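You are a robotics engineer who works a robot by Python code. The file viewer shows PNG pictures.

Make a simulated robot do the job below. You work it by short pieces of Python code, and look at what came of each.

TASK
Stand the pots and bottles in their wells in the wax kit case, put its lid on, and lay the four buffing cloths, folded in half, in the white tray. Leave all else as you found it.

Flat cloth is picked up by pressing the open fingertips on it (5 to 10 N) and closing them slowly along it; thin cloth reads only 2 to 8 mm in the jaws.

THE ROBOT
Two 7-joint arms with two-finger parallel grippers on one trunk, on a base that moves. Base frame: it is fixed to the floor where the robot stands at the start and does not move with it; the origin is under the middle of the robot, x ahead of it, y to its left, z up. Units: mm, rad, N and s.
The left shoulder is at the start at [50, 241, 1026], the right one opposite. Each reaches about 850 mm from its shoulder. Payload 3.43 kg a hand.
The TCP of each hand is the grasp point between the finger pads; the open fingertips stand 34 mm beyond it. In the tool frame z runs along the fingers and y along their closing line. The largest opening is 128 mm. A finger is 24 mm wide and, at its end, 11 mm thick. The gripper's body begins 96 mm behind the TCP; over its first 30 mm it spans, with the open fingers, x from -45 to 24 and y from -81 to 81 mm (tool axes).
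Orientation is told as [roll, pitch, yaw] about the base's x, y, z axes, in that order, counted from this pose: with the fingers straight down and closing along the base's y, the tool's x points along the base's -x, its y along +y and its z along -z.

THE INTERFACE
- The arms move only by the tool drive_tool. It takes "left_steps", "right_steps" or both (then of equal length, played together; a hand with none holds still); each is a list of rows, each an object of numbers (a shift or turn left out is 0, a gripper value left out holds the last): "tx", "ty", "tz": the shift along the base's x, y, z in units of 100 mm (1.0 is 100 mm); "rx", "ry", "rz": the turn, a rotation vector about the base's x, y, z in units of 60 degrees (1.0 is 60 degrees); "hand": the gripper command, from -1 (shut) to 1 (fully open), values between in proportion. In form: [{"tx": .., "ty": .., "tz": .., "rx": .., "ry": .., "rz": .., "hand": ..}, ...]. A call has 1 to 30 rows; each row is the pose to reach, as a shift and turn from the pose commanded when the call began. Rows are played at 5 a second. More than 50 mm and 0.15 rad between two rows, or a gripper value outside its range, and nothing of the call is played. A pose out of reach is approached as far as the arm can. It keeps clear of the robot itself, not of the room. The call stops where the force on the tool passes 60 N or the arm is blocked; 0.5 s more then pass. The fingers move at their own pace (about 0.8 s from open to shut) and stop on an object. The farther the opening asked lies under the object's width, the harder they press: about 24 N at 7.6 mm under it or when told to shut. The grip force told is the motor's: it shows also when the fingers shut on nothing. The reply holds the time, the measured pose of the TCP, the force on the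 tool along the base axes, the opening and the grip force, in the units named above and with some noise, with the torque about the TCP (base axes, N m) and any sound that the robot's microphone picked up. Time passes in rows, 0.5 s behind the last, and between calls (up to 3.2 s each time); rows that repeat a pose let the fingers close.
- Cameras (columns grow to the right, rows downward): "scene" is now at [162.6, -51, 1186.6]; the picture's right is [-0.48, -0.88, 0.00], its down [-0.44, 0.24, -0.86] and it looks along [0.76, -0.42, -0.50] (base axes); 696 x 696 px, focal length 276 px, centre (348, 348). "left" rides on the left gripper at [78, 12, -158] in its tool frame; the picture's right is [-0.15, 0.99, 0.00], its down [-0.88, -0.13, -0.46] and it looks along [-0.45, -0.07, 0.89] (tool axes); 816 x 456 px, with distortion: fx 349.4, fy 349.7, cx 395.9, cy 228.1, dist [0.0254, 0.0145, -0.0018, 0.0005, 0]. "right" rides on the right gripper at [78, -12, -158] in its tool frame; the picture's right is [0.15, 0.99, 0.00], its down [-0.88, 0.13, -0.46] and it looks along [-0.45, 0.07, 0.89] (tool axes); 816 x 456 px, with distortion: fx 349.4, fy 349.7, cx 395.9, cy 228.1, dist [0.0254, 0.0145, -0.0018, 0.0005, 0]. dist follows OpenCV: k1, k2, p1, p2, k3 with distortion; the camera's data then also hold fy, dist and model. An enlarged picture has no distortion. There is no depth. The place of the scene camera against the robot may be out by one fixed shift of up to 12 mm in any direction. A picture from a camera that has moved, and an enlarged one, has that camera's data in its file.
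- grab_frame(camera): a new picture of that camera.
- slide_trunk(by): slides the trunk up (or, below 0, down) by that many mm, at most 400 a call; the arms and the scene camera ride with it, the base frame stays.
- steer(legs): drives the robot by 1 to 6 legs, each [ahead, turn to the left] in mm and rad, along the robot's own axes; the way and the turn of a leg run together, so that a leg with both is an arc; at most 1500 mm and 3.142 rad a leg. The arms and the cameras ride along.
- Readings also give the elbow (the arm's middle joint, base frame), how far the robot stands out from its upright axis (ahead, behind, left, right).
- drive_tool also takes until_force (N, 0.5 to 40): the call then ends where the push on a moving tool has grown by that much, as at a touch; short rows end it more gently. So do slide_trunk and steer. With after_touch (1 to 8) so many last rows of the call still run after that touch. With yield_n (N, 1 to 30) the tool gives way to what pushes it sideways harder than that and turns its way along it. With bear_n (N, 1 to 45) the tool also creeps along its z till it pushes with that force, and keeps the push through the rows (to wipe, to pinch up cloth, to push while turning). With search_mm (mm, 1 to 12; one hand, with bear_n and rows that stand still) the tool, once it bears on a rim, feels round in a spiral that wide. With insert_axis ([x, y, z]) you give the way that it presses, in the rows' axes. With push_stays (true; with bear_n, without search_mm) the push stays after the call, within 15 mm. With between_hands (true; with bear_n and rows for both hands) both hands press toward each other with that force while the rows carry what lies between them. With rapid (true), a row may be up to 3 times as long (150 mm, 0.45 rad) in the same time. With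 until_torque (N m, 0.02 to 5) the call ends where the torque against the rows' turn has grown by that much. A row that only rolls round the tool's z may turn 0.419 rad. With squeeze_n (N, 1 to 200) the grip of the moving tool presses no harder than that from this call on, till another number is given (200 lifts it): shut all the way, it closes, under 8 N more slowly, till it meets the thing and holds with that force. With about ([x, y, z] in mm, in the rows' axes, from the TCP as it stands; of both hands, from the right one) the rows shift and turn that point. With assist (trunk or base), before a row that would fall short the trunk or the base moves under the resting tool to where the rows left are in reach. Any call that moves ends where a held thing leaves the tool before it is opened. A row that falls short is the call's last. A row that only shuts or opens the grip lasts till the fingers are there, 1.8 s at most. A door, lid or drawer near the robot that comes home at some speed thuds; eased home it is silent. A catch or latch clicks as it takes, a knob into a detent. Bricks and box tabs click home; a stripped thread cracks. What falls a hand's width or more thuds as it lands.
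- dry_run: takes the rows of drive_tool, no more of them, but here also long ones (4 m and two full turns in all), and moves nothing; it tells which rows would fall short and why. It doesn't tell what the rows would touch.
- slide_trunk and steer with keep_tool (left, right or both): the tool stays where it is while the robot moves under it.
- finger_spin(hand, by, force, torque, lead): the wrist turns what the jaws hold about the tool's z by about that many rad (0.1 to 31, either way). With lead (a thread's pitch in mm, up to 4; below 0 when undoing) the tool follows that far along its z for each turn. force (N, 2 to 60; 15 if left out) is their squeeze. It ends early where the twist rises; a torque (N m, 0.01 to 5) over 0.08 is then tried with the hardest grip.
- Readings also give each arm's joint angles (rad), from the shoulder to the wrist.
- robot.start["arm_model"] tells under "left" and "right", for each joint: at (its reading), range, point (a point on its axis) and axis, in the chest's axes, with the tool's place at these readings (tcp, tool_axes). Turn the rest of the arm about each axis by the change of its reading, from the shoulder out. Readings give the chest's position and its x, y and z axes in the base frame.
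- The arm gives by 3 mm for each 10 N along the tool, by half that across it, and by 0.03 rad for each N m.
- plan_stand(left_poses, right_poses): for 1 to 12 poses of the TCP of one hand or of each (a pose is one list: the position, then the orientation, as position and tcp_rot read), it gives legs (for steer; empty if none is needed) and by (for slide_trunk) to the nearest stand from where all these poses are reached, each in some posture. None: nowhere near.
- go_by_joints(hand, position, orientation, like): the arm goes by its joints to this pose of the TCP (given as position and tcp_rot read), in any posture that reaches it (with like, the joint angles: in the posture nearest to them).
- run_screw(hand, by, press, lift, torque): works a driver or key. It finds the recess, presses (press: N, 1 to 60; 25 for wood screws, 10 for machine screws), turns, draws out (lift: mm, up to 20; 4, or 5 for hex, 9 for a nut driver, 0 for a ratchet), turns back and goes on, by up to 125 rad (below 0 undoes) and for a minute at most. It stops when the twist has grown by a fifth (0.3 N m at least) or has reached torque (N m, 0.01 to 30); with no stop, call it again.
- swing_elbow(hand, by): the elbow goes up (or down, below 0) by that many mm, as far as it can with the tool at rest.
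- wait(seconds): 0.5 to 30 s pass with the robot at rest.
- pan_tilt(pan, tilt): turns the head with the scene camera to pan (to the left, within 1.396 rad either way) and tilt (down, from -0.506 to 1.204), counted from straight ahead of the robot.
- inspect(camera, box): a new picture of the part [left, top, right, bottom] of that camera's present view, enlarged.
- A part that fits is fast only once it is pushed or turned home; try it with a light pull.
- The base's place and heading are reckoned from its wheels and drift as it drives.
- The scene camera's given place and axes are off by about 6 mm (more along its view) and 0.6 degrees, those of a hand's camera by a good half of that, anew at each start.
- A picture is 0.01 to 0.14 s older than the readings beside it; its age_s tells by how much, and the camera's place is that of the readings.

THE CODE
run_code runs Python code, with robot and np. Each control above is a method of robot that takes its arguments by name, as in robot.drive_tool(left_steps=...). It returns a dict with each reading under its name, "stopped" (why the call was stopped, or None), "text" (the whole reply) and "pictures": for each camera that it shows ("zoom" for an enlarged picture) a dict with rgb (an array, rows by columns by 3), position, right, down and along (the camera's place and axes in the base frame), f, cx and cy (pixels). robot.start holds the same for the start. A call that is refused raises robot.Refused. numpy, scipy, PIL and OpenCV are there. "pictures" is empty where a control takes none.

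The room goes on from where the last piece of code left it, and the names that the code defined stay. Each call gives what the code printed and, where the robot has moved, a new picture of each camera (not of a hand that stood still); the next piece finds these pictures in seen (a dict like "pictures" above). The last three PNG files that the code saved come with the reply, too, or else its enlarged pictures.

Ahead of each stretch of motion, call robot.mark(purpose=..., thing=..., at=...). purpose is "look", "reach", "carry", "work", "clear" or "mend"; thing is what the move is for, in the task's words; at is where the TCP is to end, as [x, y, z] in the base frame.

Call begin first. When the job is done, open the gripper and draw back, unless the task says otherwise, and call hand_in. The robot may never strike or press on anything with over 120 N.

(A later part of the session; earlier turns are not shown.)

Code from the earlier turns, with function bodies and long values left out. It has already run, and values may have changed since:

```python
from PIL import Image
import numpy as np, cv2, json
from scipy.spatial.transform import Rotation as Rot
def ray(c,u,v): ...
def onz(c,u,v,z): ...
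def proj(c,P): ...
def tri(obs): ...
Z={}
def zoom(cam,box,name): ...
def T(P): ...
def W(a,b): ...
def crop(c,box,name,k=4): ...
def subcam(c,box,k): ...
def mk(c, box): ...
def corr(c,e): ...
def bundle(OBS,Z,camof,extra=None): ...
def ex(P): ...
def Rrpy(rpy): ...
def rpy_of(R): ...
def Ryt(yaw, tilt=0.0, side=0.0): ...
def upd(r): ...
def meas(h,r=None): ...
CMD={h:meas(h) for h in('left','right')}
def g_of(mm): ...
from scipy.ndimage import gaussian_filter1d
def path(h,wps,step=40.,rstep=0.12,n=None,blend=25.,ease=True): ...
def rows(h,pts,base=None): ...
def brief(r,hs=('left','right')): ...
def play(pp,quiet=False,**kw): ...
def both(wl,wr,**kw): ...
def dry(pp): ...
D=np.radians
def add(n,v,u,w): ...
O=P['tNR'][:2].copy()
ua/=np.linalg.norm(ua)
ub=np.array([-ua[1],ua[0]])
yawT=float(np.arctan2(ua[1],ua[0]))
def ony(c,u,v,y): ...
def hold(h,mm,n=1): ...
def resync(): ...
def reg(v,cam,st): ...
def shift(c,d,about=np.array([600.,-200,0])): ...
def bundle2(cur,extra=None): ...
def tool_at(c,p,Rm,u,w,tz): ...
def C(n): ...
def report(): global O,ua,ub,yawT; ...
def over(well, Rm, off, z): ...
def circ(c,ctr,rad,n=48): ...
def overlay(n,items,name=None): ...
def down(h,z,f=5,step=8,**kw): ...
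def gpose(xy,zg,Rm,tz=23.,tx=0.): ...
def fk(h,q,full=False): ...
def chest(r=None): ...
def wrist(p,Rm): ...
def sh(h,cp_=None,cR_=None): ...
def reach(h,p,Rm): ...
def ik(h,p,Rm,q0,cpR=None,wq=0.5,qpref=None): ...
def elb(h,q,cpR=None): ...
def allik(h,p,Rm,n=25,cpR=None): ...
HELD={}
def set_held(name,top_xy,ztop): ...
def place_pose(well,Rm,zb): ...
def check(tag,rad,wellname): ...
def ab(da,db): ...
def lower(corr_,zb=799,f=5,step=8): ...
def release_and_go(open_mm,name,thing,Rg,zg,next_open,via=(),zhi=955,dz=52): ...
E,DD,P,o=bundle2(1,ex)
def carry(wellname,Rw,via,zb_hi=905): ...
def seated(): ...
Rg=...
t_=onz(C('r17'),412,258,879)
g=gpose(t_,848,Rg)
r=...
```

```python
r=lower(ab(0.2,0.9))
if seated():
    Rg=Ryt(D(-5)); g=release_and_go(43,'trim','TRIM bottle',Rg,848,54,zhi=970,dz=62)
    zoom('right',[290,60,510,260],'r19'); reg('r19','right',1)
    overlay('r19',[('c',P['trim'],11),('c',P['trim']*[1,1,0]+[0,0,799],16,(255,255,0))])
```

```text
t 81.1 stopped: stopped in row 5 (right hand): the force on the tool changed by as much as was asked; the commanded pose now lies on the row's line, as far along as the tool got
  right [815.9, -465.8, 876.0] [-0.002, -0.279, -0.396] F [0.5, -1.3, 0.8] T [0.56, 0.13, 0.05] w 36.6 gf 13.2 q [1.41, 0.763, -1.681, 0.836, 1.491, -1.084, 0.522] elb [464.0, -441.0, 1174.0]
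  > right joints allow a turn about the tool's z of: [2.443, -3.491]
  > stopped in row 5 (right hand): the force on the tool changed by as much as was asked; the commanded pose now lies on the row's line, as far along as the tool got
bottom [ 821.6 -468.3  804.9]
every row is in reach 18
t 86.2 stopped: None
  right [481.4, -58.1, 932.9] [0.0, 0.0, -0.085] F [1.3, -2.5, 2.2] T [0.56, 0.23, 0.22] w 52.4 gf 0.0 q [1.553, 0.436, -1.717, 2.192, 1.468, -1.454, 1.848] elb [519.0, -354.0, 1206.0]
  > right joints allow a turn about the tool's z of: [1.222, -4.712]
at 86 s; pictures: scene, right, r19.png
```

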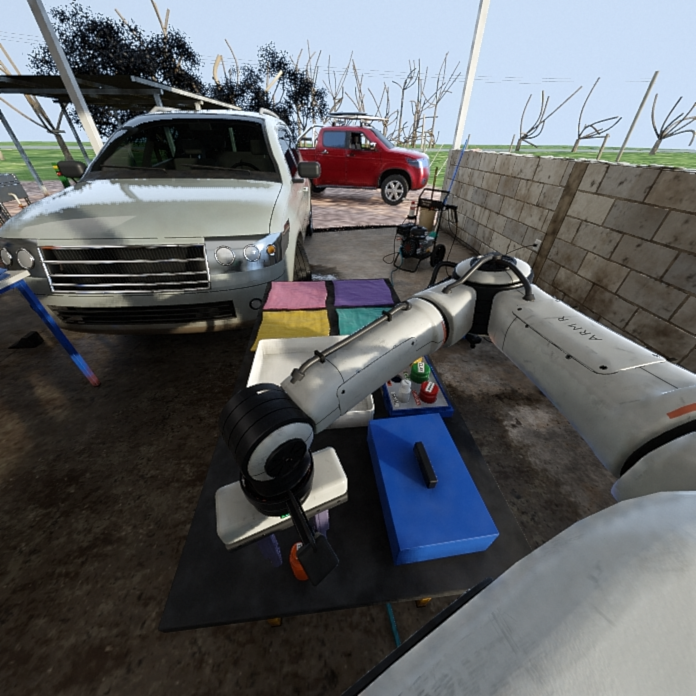

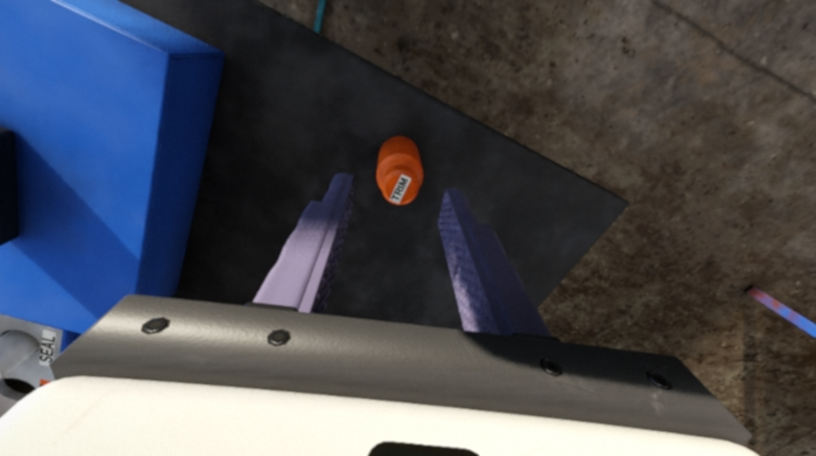

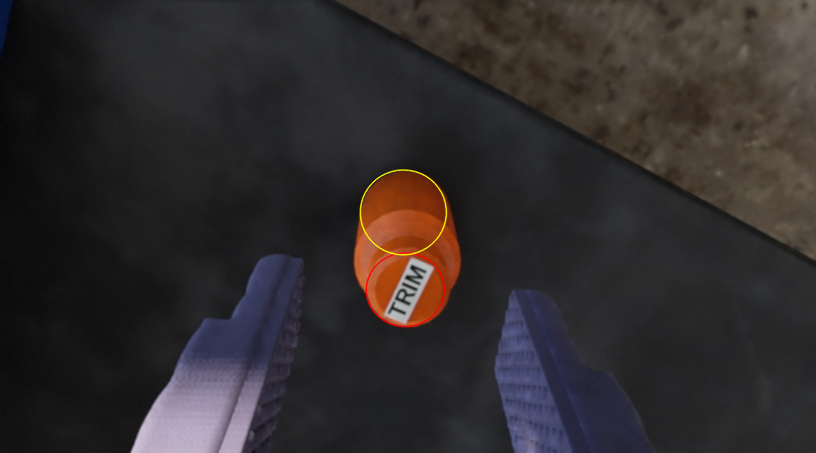

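```python
t_=onz(C('r19'),408.5,290.5,879); print(t_,P['trim'])
CMD['right']=(meas('right')[0],CMD['right'][1])
g=gpose(t_,848,Rg)
r=play({'right':path('right',[(g,Rg,48)],step=24)},quiet=True)
r=play({'right':hold('right',0)},squeeze_n=15)
if 27<r['right_gripper_width']<35:
    set_held('trim',t_[:2],879); HELD['thing']='TRIM bottle'; HELD['bot'][1]=0
    r=carry('wtrim',Ryt(yawT),[],zb_hi=910)
    check('20',15.7,'wtrim')
```

```text
[482.5 -56.7 879. ] [482.3 -57.8 879.4]
t 88.8 stopped: None
  right [482.8, -56.9, 871.2] [0.002, 0.0, -0.085] F [1.1, -2.7, 0.3] T [0.74, -0.03, 0.11] w 30.6 gf 13.3 q [1.433, 0.417, -1.82, 2.129, 1.299, -1.381, 1.84] elb [517.0, -349.0, 1169.0]
  > right joints allow a turn about the tool's z of: [1.222, -4.887]
held bottom in tool [ 0.3  0.  72.2]
every row is in reach 18
t 92.9 stopped: None
  right [752.5, -439.8, 910.0] [0.003, -0.002, -0.393] F [0.9, -1.7, -0.2] T [0.47, 0.03, -0.01] w 30.6 gf 12.8 q [1.489, 0.82, -1.663, 0.934, 1.62, -1.412, 0.506] elb [455.0, -454.0, 1192.0]
  > right joints allow a turn about the tool's z of: [2.443, -3.491]
bottom [ 752.4 -439.5  837.8] well [ 751.9 -439.8  825.7]
at 93 s; pictures: scene, right, r20.png, s20.png
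```

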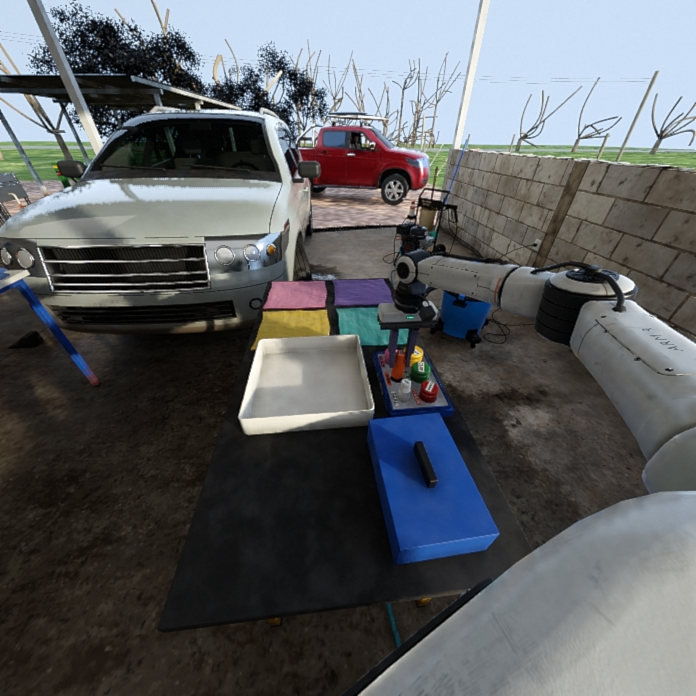

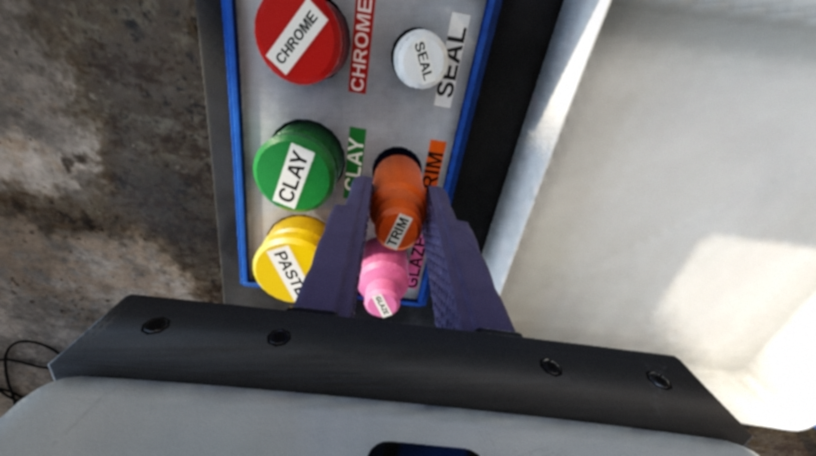

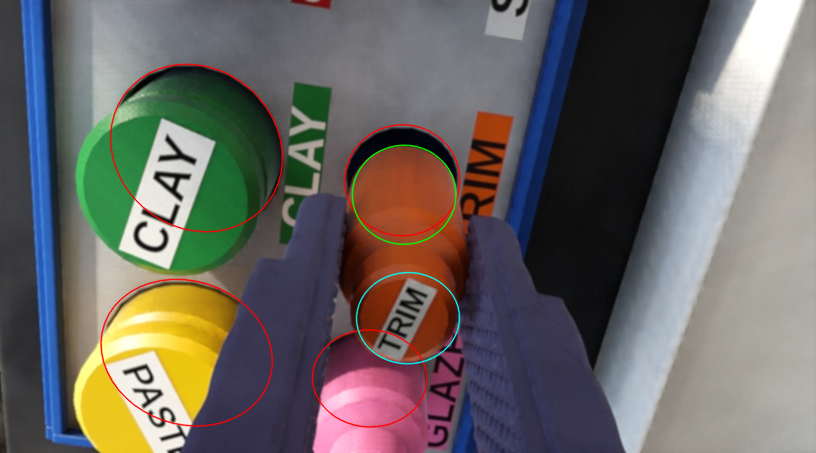

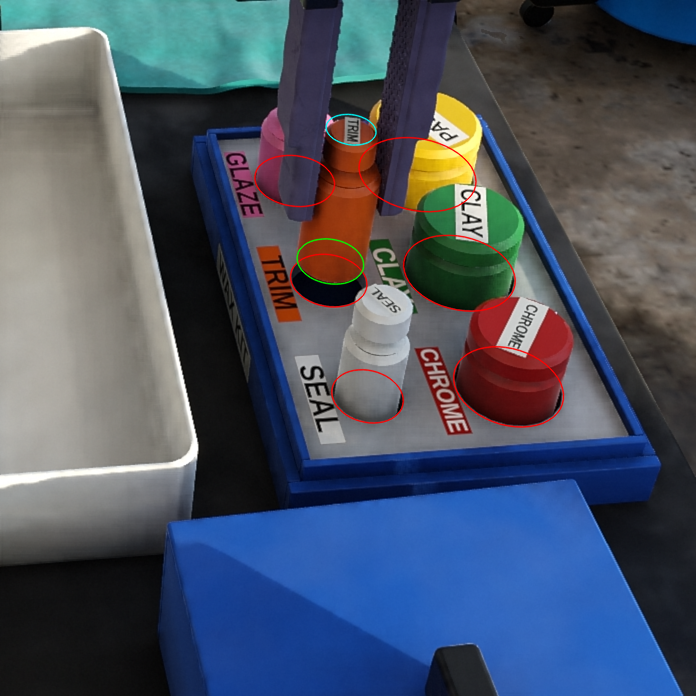

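```python
r=lower(ab(-0.2,-0.3))
if seated():
    lc=np.mean([P[k] for k in('lidNR','lidNL','lidFL','lidFR')],0); d=(P['lidFL']+P['lidFR']-P['lidNL']-P['lidNR']); yawL=float(np.arctan2(d[1],d[0])); print(lc,np.degrees(yawL))
    p=CMD['right'][0]
    robot.mark(purpose='clear',thing='TRIM bottle',at=[float(p[0]-60),float(p[1]+25),990])
    play({'right':hold('right',39)},quiet=True)
    play({'right':path('right',[([p[0],p[1],935],None,39),([p[0]-55,p[1]+25,990],None,40)],blend=12)})
    zoom('right',[220,20,540,310],'r21'); reg('r21','right',1)
    zoom('scene',[340,330,460,450],'s21'); reg('s21','scene',1)
    robot.mark(purpose='reach',thing='lid of the wax kit case',at=[float(lc[0]),float(lc[1]),906])
    CMD['right']=(meas('right')[0],CMD['right'][1])
    play({'right':path('right',[([lc[0]+20,lc[1]-10,975],Ryt(yawL),40),([lc[0],lc[1],945],Ryt(yawL),40)],blend=15)})
    zoom('right',[150,0,650,310],'r22'); reg('r22','right',1)
```

```text
t 95.1 stopped: stopped in row 5 (right hand): the force on the tool changed by as much as was asked; the commanded pose now lies on the row's line, as far along as the tool got
  right [752.4, -440.0, 877.2] [0.003, -0.002, -0.393] F [-0.7, -1.6, 1.4] T [0.38, -0.13, 0.16] w 30.6 gf 13.4 q [1.421, 0.798, -1.651, 0.892, 1.609, -1.354, 0.489] elb [458.0, -449.0, 1176.0]
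  > right joints allow a turn about the tool's z of: [2.443, -3.491]
  > stopped in row 5 (right hand): the force on the tool changed by as much as was asked; the commanded pose now lies on the row's line, as far along as the tool got
bottom [ 752.3 -439.7  805. ]
[ 498.  -307.9  870.1] -20.812476893034695
t 97.2 stopped: None
  right [696.9, -415.2, 990.4] [0.004, -0.005, -0.401] F [2.2, -2.1, -0.5] T [0.62, 0.44, -0.1] w 38.6 gf 0.0 q [1.635, 1.03, -1.621, 1.37, 1.6, -1.576, 0.742] elb [406.0, -497.0, 1222.0]
  > right joints allow a turn about the tool's z of: [2.269, -3.665]
t 99.4 stopped: None
  right [497.8, -307.7, 944.8] [-0.005, 0.003, -0.368] F [1.8, -2.5, -0.4] T [0.7, 0.28, -0.02] w 38.6 gf 0.0 q [1.552, 1.365, -1.676, 2.325, 1.487, -1.489, 1.332] elb [312.0, -541.0, 1209.0]
  > right joints allow a turn about the tool's z of: [1.571, -4.189]
at 99 s; pictures: scene, right, r21.png, s21.png, r22.png
```

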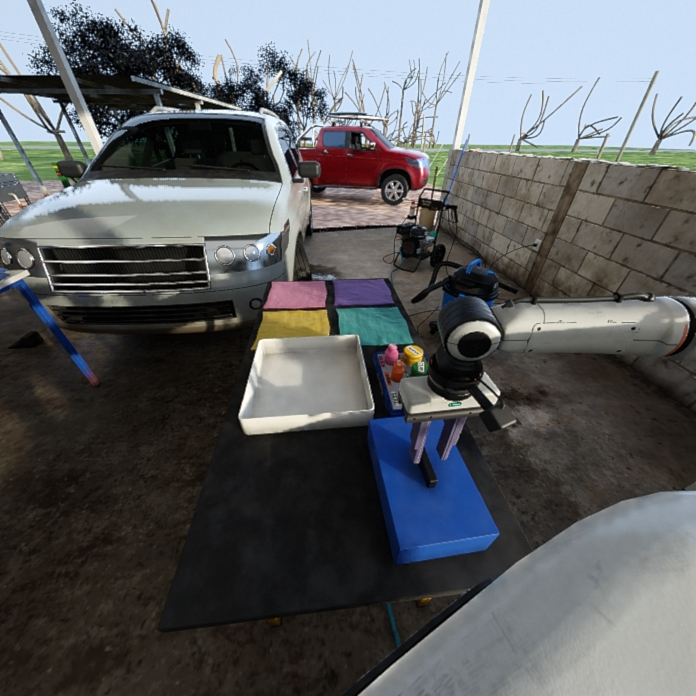

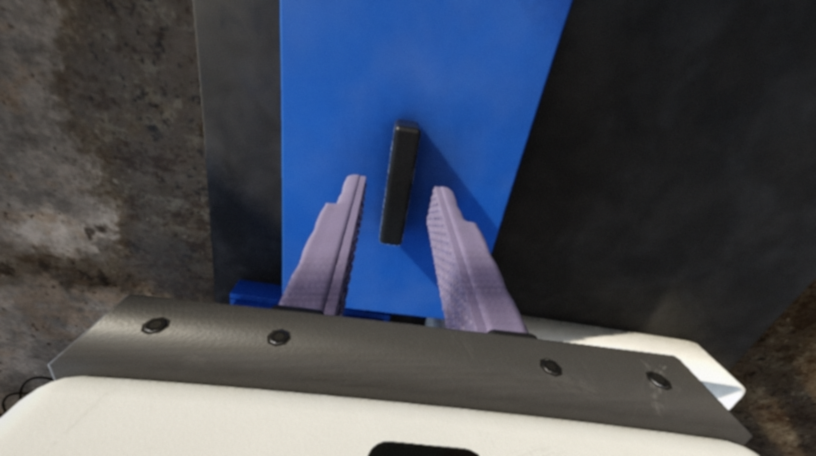

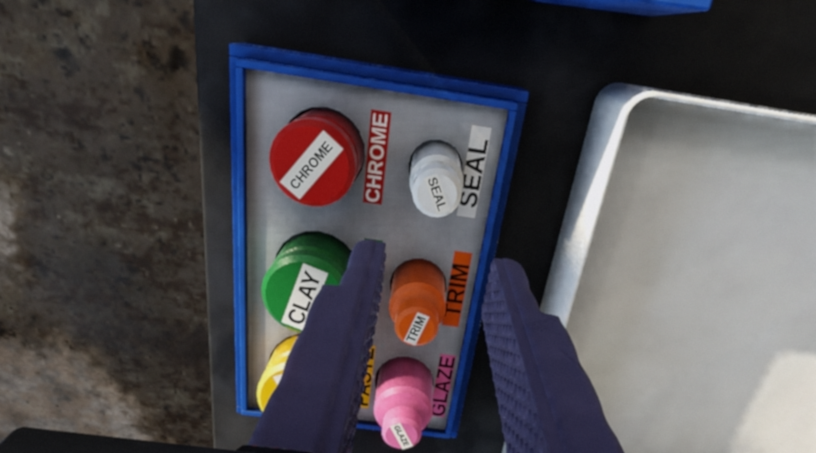

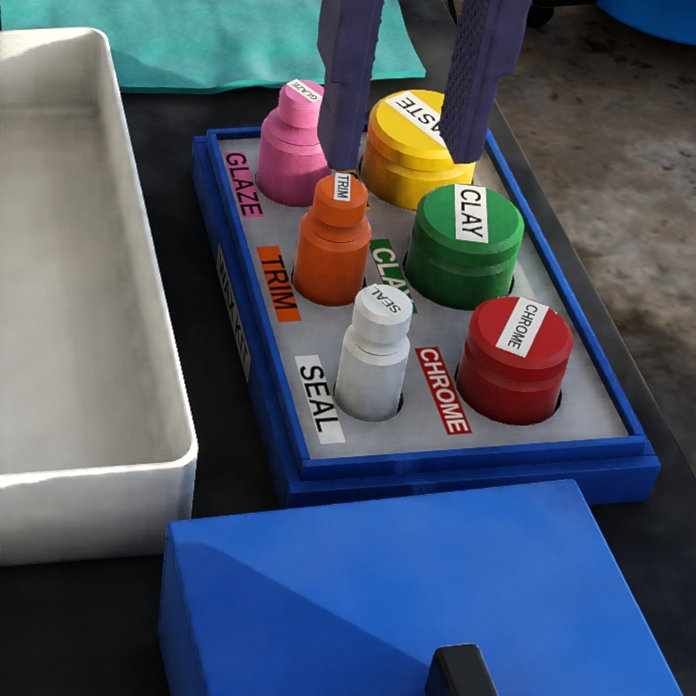

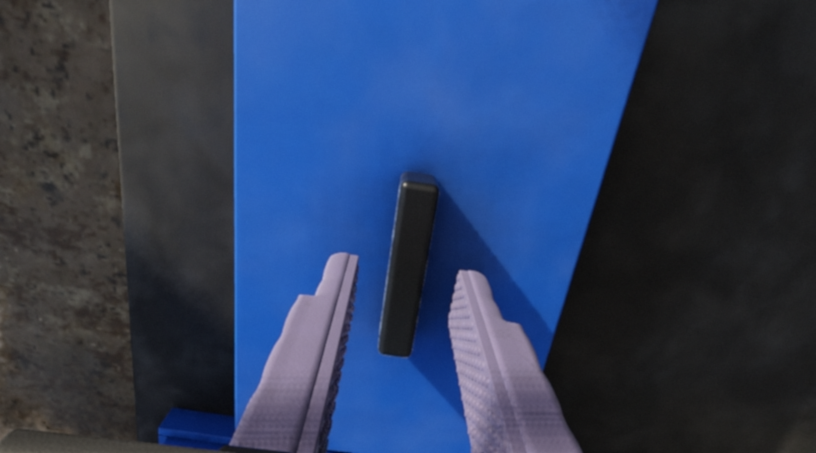

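```python
def ortho(n,a0,a1,b0,b1,z,k=4,grid=0,c=None,img=None):
    # picture: a upward, b to the left
    aa=a1-(np.arange(int((a1-a0)*k))+.5)/k; bb=b1-(np.arange(int((b1-b0)*k))+.5)/k
    A,B=np.meshgrid(aa,bb,indexing='ij'); Pw=np.stack([O[0]+A*ua[0]+B*ub[0],O[1]+A*ua[1]+B*ub[1],0*A+z],-1).reshape(-1,3)
    uv=proj(c or C(n),Pw).reshape(*A.shape,2).astype(np.float32)-0.5
    im=cv2.remap(Z[n]['rgb'] if img is None else img,uv[...,0],uv[...,1],cv2.INTER_LINEAR).copy()
    if grid:
        for a in np.arange(np.ceil(a0/grid)*grid,a1,grid):
            y=int((a1-a)*k); cv2.line(im,(0,y),(8,y),(255,255,0),1); cv2.putText(im,str(int(a)),(9,y+4),0,.35,(255,255,0),1)
        for b in np.arange(np.ceil(b0/grid)*grid,b1,grid):
            x=int((b1-b)*k); cv2.line(im,(x,0),(x,8),(255,255,0),1); cv2.putText(im,str(int(b)),(x-10,19),0,.35,(255,255,0),1)
    return im
def save(name,ims): Image.fromarray(np.concatenate(ims,1) if isinstance(ims,list) else ims).save(name+'.png')
def W3(a,b,z): return np.array([*(O+a*ua+b*ub),z])
def edgepts(n,p0,p1,z,score,half=5.,N=25,c=None):
    # search across the segment (table coords) for the strongest step of score(rgb), from inside (left of p0->p1) to outside
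    p0=np.array(p0,float);p1=np.array(p1,float); t=(p1-p0)/np.linalg.norm(p1-p0); nr=np.array([t[1],-t[0]]); out=[]; c=c or C(n)
    img=score(Z[n]['rgb'].astype(np.float32)); ss=np.arange(-half,half,.1)
    for u in np.linspace(0,1,N):
        q=p0+(p1-p0)*u; prof=0; ok=True
        for dt in(-1.5,0,1.5):
            pts=np.array([W3(*(q+dt*t+s_*nr),z) for s_ in ss]); uv=proj(c,pts).astype(np.float32)-.5
            if uv.min()<1 or uv[:,0].max()>img.shape[1]-2 or uv[:,1].max()>img.shape[0]-2: ok=False;break
            prof=prof+cv2.remap(img,uv[None,:,0],uv[None,:,1],cv2.INTER_LINEAR)[0]
        if not ok: continue
        gd=-np.gradient(gaussian_filter1d(prof/3,3)); i=np.argmax(gd); out.append([*(q+ss[i]*nr),gd[i]])
    return np.array(out)
blue=lambda im: im[...,2]-0.5*(im[...,0]+im[...,1])
save('o1',[ortho('r21',310,590,10,205,830,3,20),ortho('r6a',310,590,10,205,830,3,20)])
save('o2',[ortho('r4a',310,590,10,205,830,3,20),ortho('s21',310,590,10,205,830,3,20)])
save('o3',[ortho('r22',60,310,60,270,870,3,20),ortho('r22',60,310,60,270,894,3,20)])
```

```text
at 99 s; pictures: o1.png, o2.png, o3.png
```

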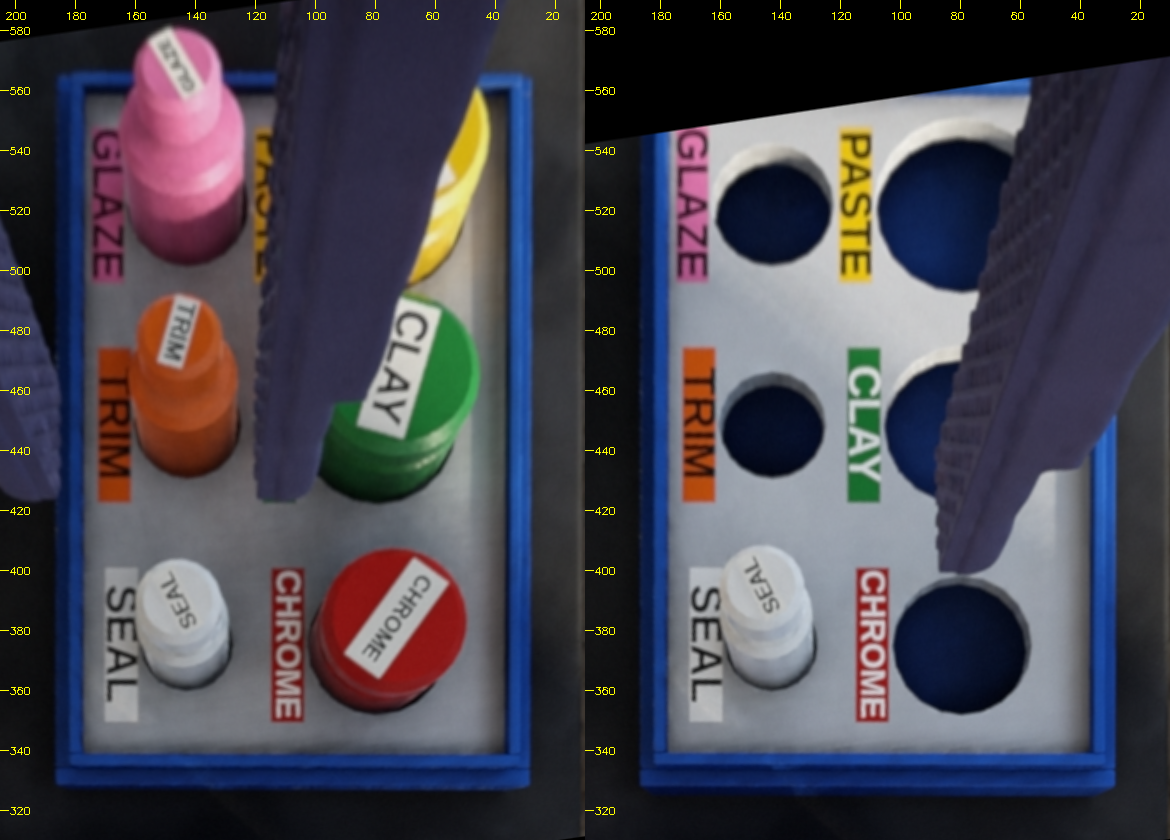

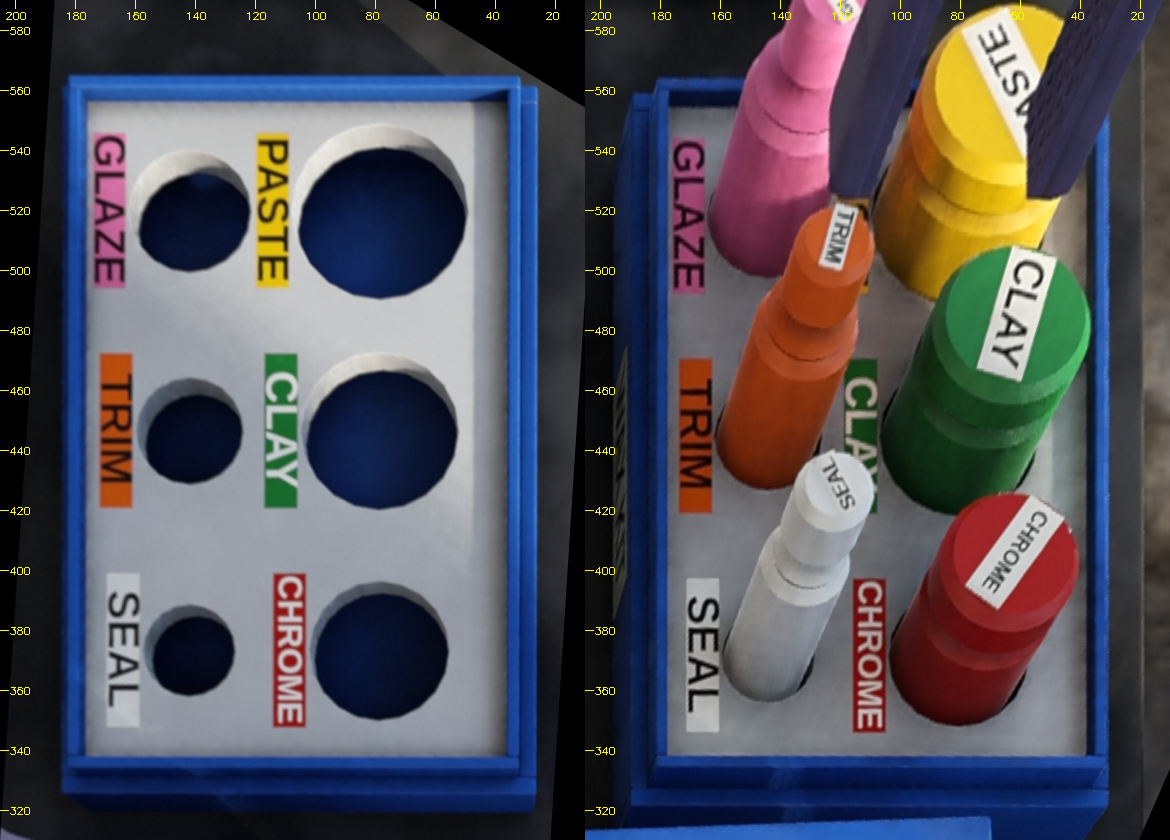

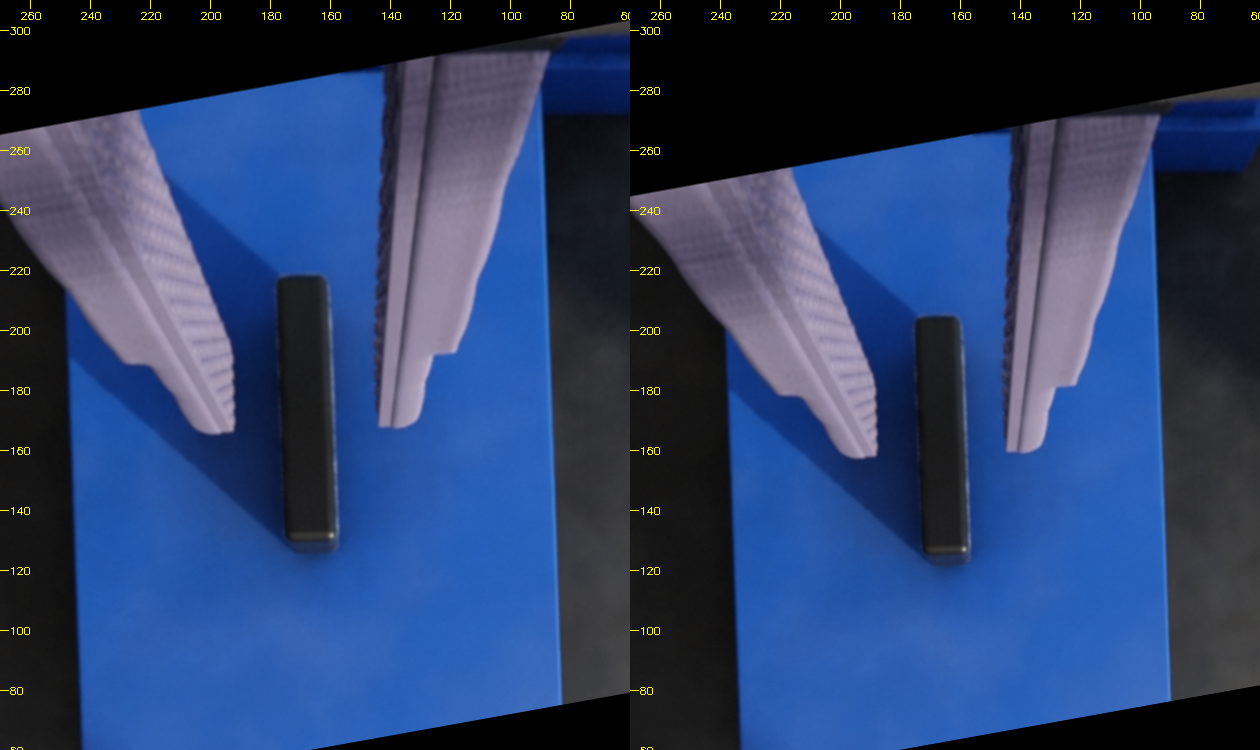

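```python
for nm,(p0,p1) in {'R':((90,83.5),(230,88.5)),'L':((200,247),(70,242.7))}.items():
    e=edgepts('r22',p0,p1,870,blue); k=np.polyfit(e[:,0]-164.5,e[:,1],1); print(nm,np.degrees(k[0]).round(2),k[1].round(2),len(e))
for n in ('r21','r6a','r4a'):
  for nm,(p0,p1) in {'R':((345,27),(420,27)),'R2':((450,27),(550,27)),'L':((420,187),(345,187)),'L2':((550,187),(480,187))}.items():
    e=edgepts(n,p0,p1,821,blue)
    if len(e)>3: print(n,nm,np.median(e[:,1]).round(2),end=' | ')
  print()
CMD['right']=meas('right')
g=W3(164.5,165.7,906)
r=play({'right':path('right',[(g,Ryt(yawL),30)],step=18)},quiet=True)
r=play({'right':hold('right',0)},squeeze_n=200)
zoom('right',[150,0,650,310],'r23'); reg('r23','right',1)
save('o3',[ortho('r23',60,310,60,270,870,3,20),ortho('r23',60,310,60,270,894,3,20)])
```

```text
R 1.95 85.62 25
L 2.04 246.58 25
r21 R 25.2 | r21 R2 24.9 | r21 L 188.1 | r21 L2 187.8 | 
r6a R 25.3 | r6a R2 25.9 | r6a L 188.2 | r6a L2 183.1 | 
r4a R 25.7 | r4a R2 25.4 | r4a L 186.6 | r4a L2 188.1 | 
t 101.5 stopped: None
  right [498.8, -308.7, 906.0] [0.0, -0.002, -0.361] F [-0.4, -2.5, 2.1] T [0.52, 0.03, 0.01] w 15.6 gf 23.9 q [1.459, 1.353, -1.726, 2.299, 1.374, -1.391, 1.328] elb [315.0, -540.0, 1200.0]
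  > right joints allow a turn about the tool's z of: [1.571, -4.189]
at 102 s; pictures: scene, right, r23.png, o3.png
```

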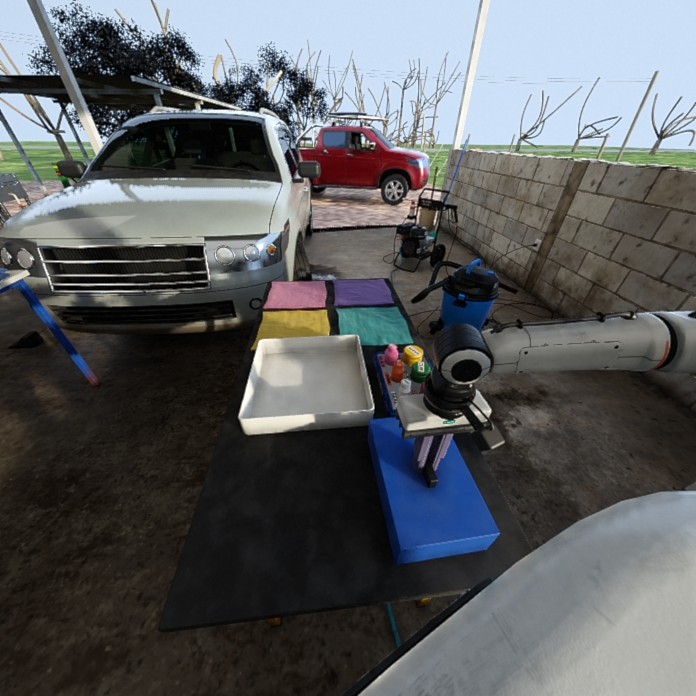

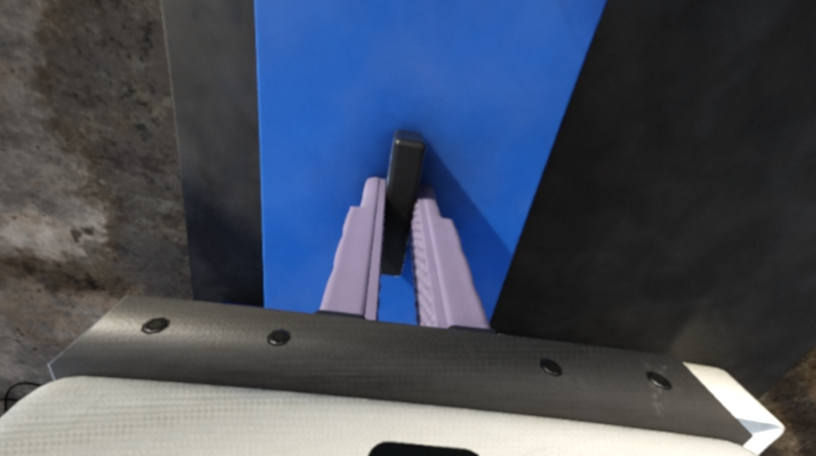

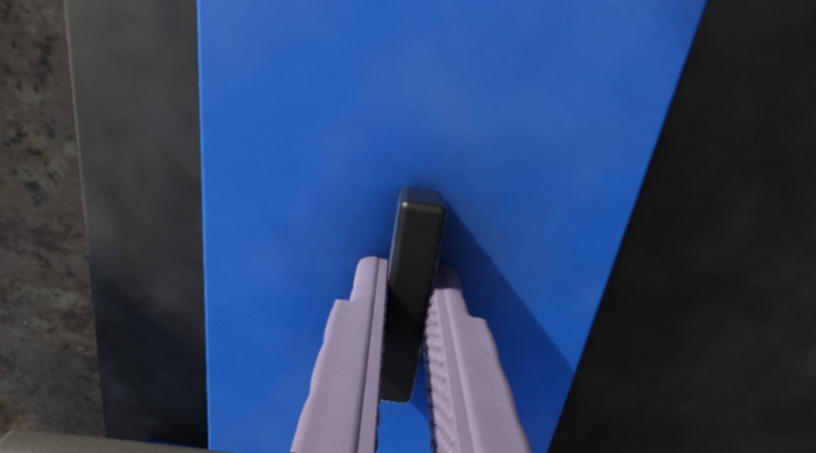

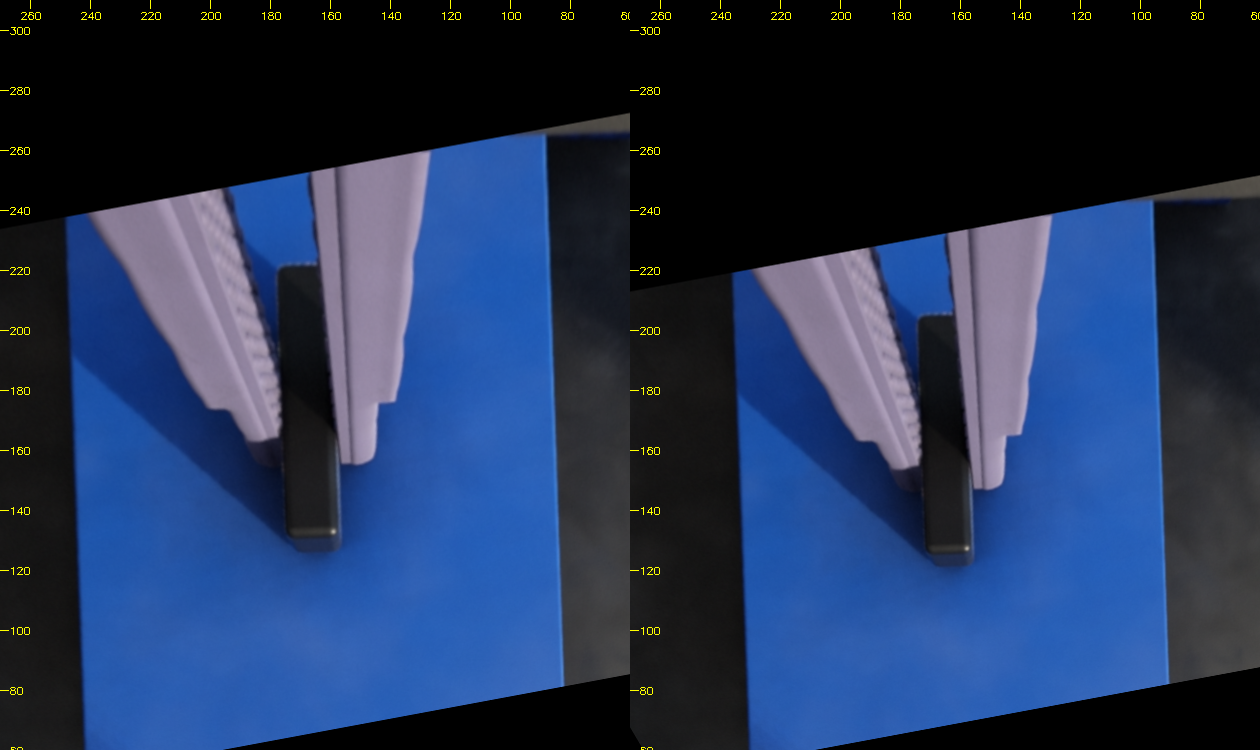

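```python
ks=[]
for nm,(p0,p1) in {'R':((90,83),(230,88)),'L':((200,247),(70,242.3))}.items():
    e=edgepts('r23',p0,p1,870,blue); k=np.polyfit(e[:,0]-165.6,e[:,1],1); ks.append(k); print(nm,np.degrees(k[0]).round(2),k[1].round(2),len(e))
k=np.mean(ks,0); pm,Rmm=meas('right')
Rlid=Rot.from_euler('z',yawT+k[0]).as_matrix(); clid=W3(165.6,k[1],799)
LID=dict(p=Rmm.T@(clid-pm),R=Rmm.T@Rlid); print(LID['p'],T(pm))
def lid_pose(a,b,zb,dyaw=0.):
    Rl=Rot.from_euler('z',yawT+dyaw).as_matrix(); Rt=Rl@LID['R'].T; return W3(a,b,zb)-Rt@LID['p'],Rt
pl,Rl=lid_pose(449.7,106.7,838,D(-0.05))
CMD['right']=meas('right'); p=CMD['right'][0]
pp={'right':path('right',[(p+[0,0,70],),(p+ab(15,0)+[0,0,108],),(pl+ab(-15,0)+[0,0,69],Rl),(pl+[0,0,50],Rl),(pl,Rl)],blend=8,step=32)}
for q_,_,_ in pp['right']: print((T(q_)).round(0).tolist(),round(q_[2]-107),end='; ')
d=dry(pp)
```

```text
R 1.9 84.74 25
L 2.01 245.57 25
[ -0.4  -0.3 107. ] [164.9 165.4]
[165.0, 165.0] 810; [165.0, 165.0] 832; [165.0, 165.0] 864; [175.0, 165.0] 893; [197.0, 162.0] 907; [228.0, 154.0] 907; [258.0, 147.0] 907; [289.0, 140.0] 907; [320.0, 133.0] 907; [351.0, 126.0] 907; [382.0, 119.0] 907; [412.0, 112.0] 907; [440.0, 107.0] 899; [449.0, 107.0] 871; [449.0, 107.0] 849; [449.0, 107.0] 838; every row is in reach
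at 102 s; pictures: scene
```

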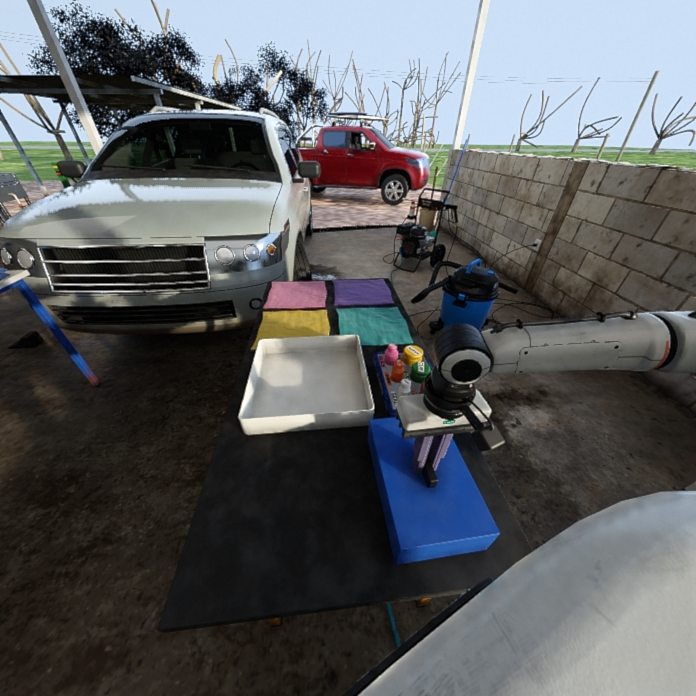

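```python
robot.mark(purpose='carry',thing='lid of the wax kit case',at=[float(x) for x in pl-[0,0,17]])
r=play(pp)
def box(ca,cb,la,lb,z): return [W3(ca+sa*la/2,cb+sb*lb/2,z) for sa,sb in((1,1),(1,-1),(-1,-1),(-1,1),(1,1))]
def lidbox(z):
    pm,Rmm=meas('right'); c0=pm+Rmm@LID['p']; Rl=Rmm@LID['R']
    return [c0+Rl@[sa*120,sb*80.3,z] for sa,sb in((1,1),(1,-1),(-1,-1),(-1,1),(1,1))]
zoom('scene',[350,315,470,435],'s24'); reg('s24','scene',1)
Image.fromarray(Z['s24']['rgb']).resize((1044,1044),Image.BICUBIC).save('s24raw.png')
overlay('s24',[('l',lidbox(0),(0,255,0)),('l',lidbox(71),(0,255,0)),('l',box(449.7,106.7,240,160.6,821),(255,0,0))])
zoom('right',[150,0,650,310],'r24'); reg('r24','right',1)
overlay('r24',[('l',lidbox(71),(0,255,0))])
pm,Rmm=meas('right'); print(T(pm+Rmm@LID['p']),(pm+Rmm@LID['p'])[2],np.degrees(Rot.from_matrix(Rmm@LID['R']).as_euler('xyz')).round(2).tolist(),np.degrees(yawT))
```

```text
t 105.3 stopped: None
  right [738.2, -472.6, 943.9] [0.005, 0.0, -0.398] F [1.0, -0.9, -1.8] T [0.19, 0.08, -0.04] w 15.6 gf 23.5 q [1.529, 0.902, -1.609, 0.963, 1.593, -1.496, 0.461] elb [437.0, -472.0, 1201.0]
  > right joints allow a turn about the tool's z of: [2.443, -3.316]
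[449.6 107.3] 836.8988465045447 [0.29, 0.12, -22.96] -22.79325939168099
at 105 s; pictures: scene, right, s24raw.png, s24.png, r24.png
```

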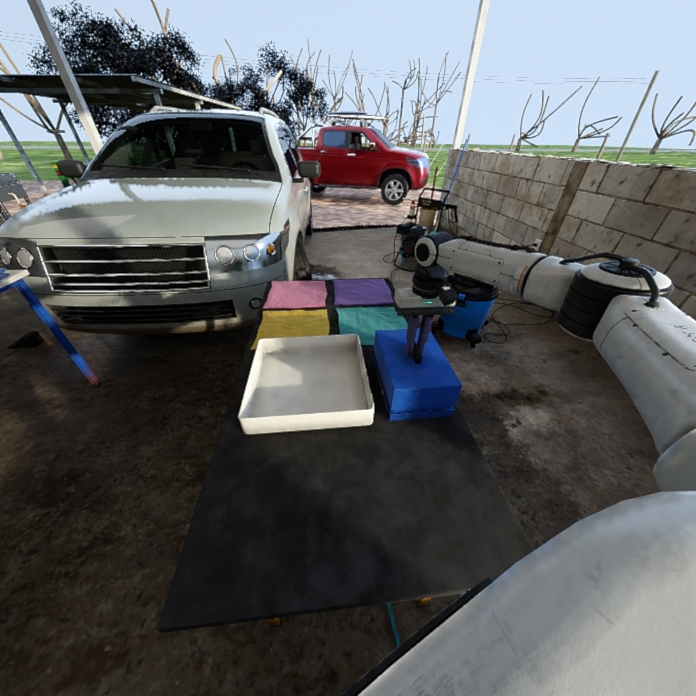

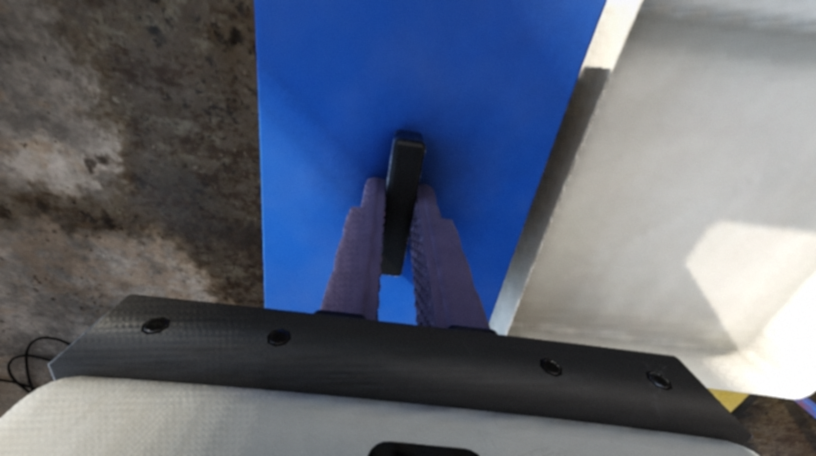

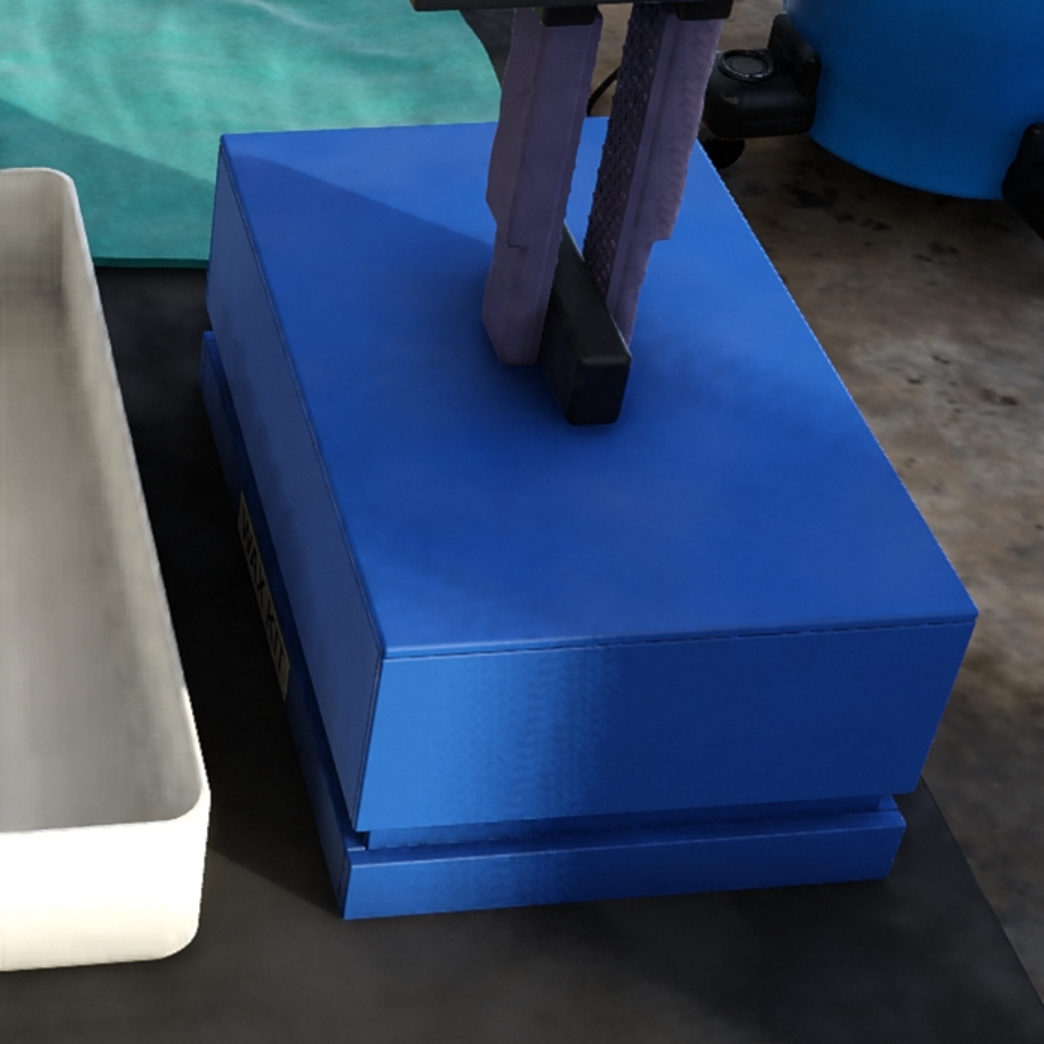

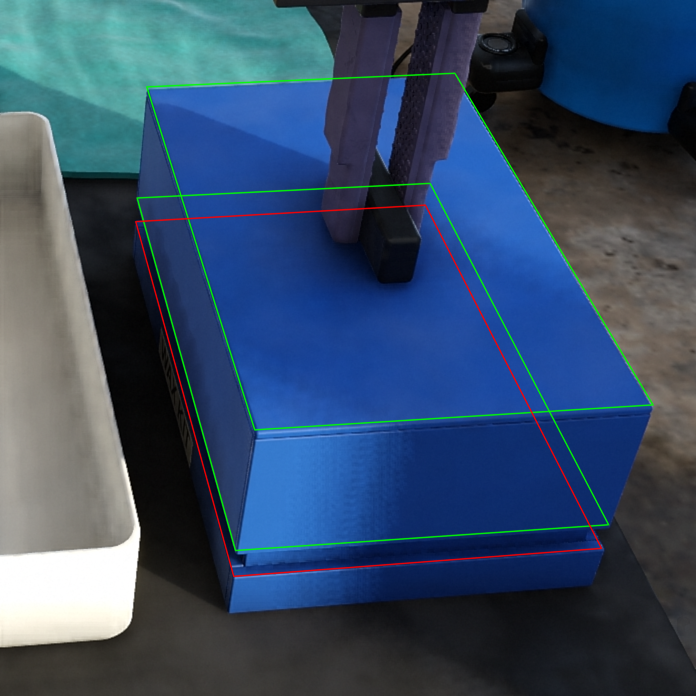

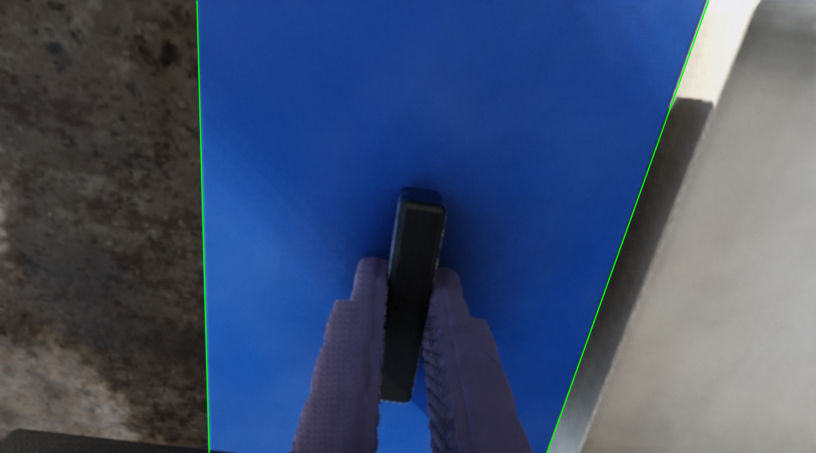

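```python
p,Rm=meas('right'); CMD['right']=(p,Rm)
pl,Rl=lid_pose(450.3,107.6,833,D(-0.1))
pts=[(pl-[0,0,4*i],Rl,-1.) for i in range(5)]
r=play({'right':pts},until_force=7)
pm,Rmm=meas('right'); print(T(pm+Rmm@LID['p']),(pm+Rmm@LID['p'])[2])
z=zoom('scene',[350,315,470,435],'s25'); reg('s25','scene',1); Image.fromarray(Z['s25']['rgb']).resize((1044,1044),Image.BICUBIC).save('s25.png')
```

```text
t 107.0 stopped: stopped in row 5 (right hand): the force on the tool changed by as much as was asked; the commanded pose now lies on the row's line, as far along as the tool got
  right [739.8, -472.1, 930.1] [-0.002, -0.002, -0.4] F [0.7, -0.1, -1.0] T [0.13, 0.01, -0.01] w 15.6 gf 24.3 q [1.501, 0.887, -1.606, 0.946, 1.585, -1.473, 0.459] elb [440.0, -469.0, 1195.0]
  > right joints allow a turn about the tool's z of: [2.443, -3.316]
  > stopped in row 5 (right hand): the force on the tool changed by as much as was asked; the commanded pose now lies on the row's line, as far along as the tool got
[451.1 107.6] 823.1007827392414
at 107 s; pictures: scene, right, s25.png
```

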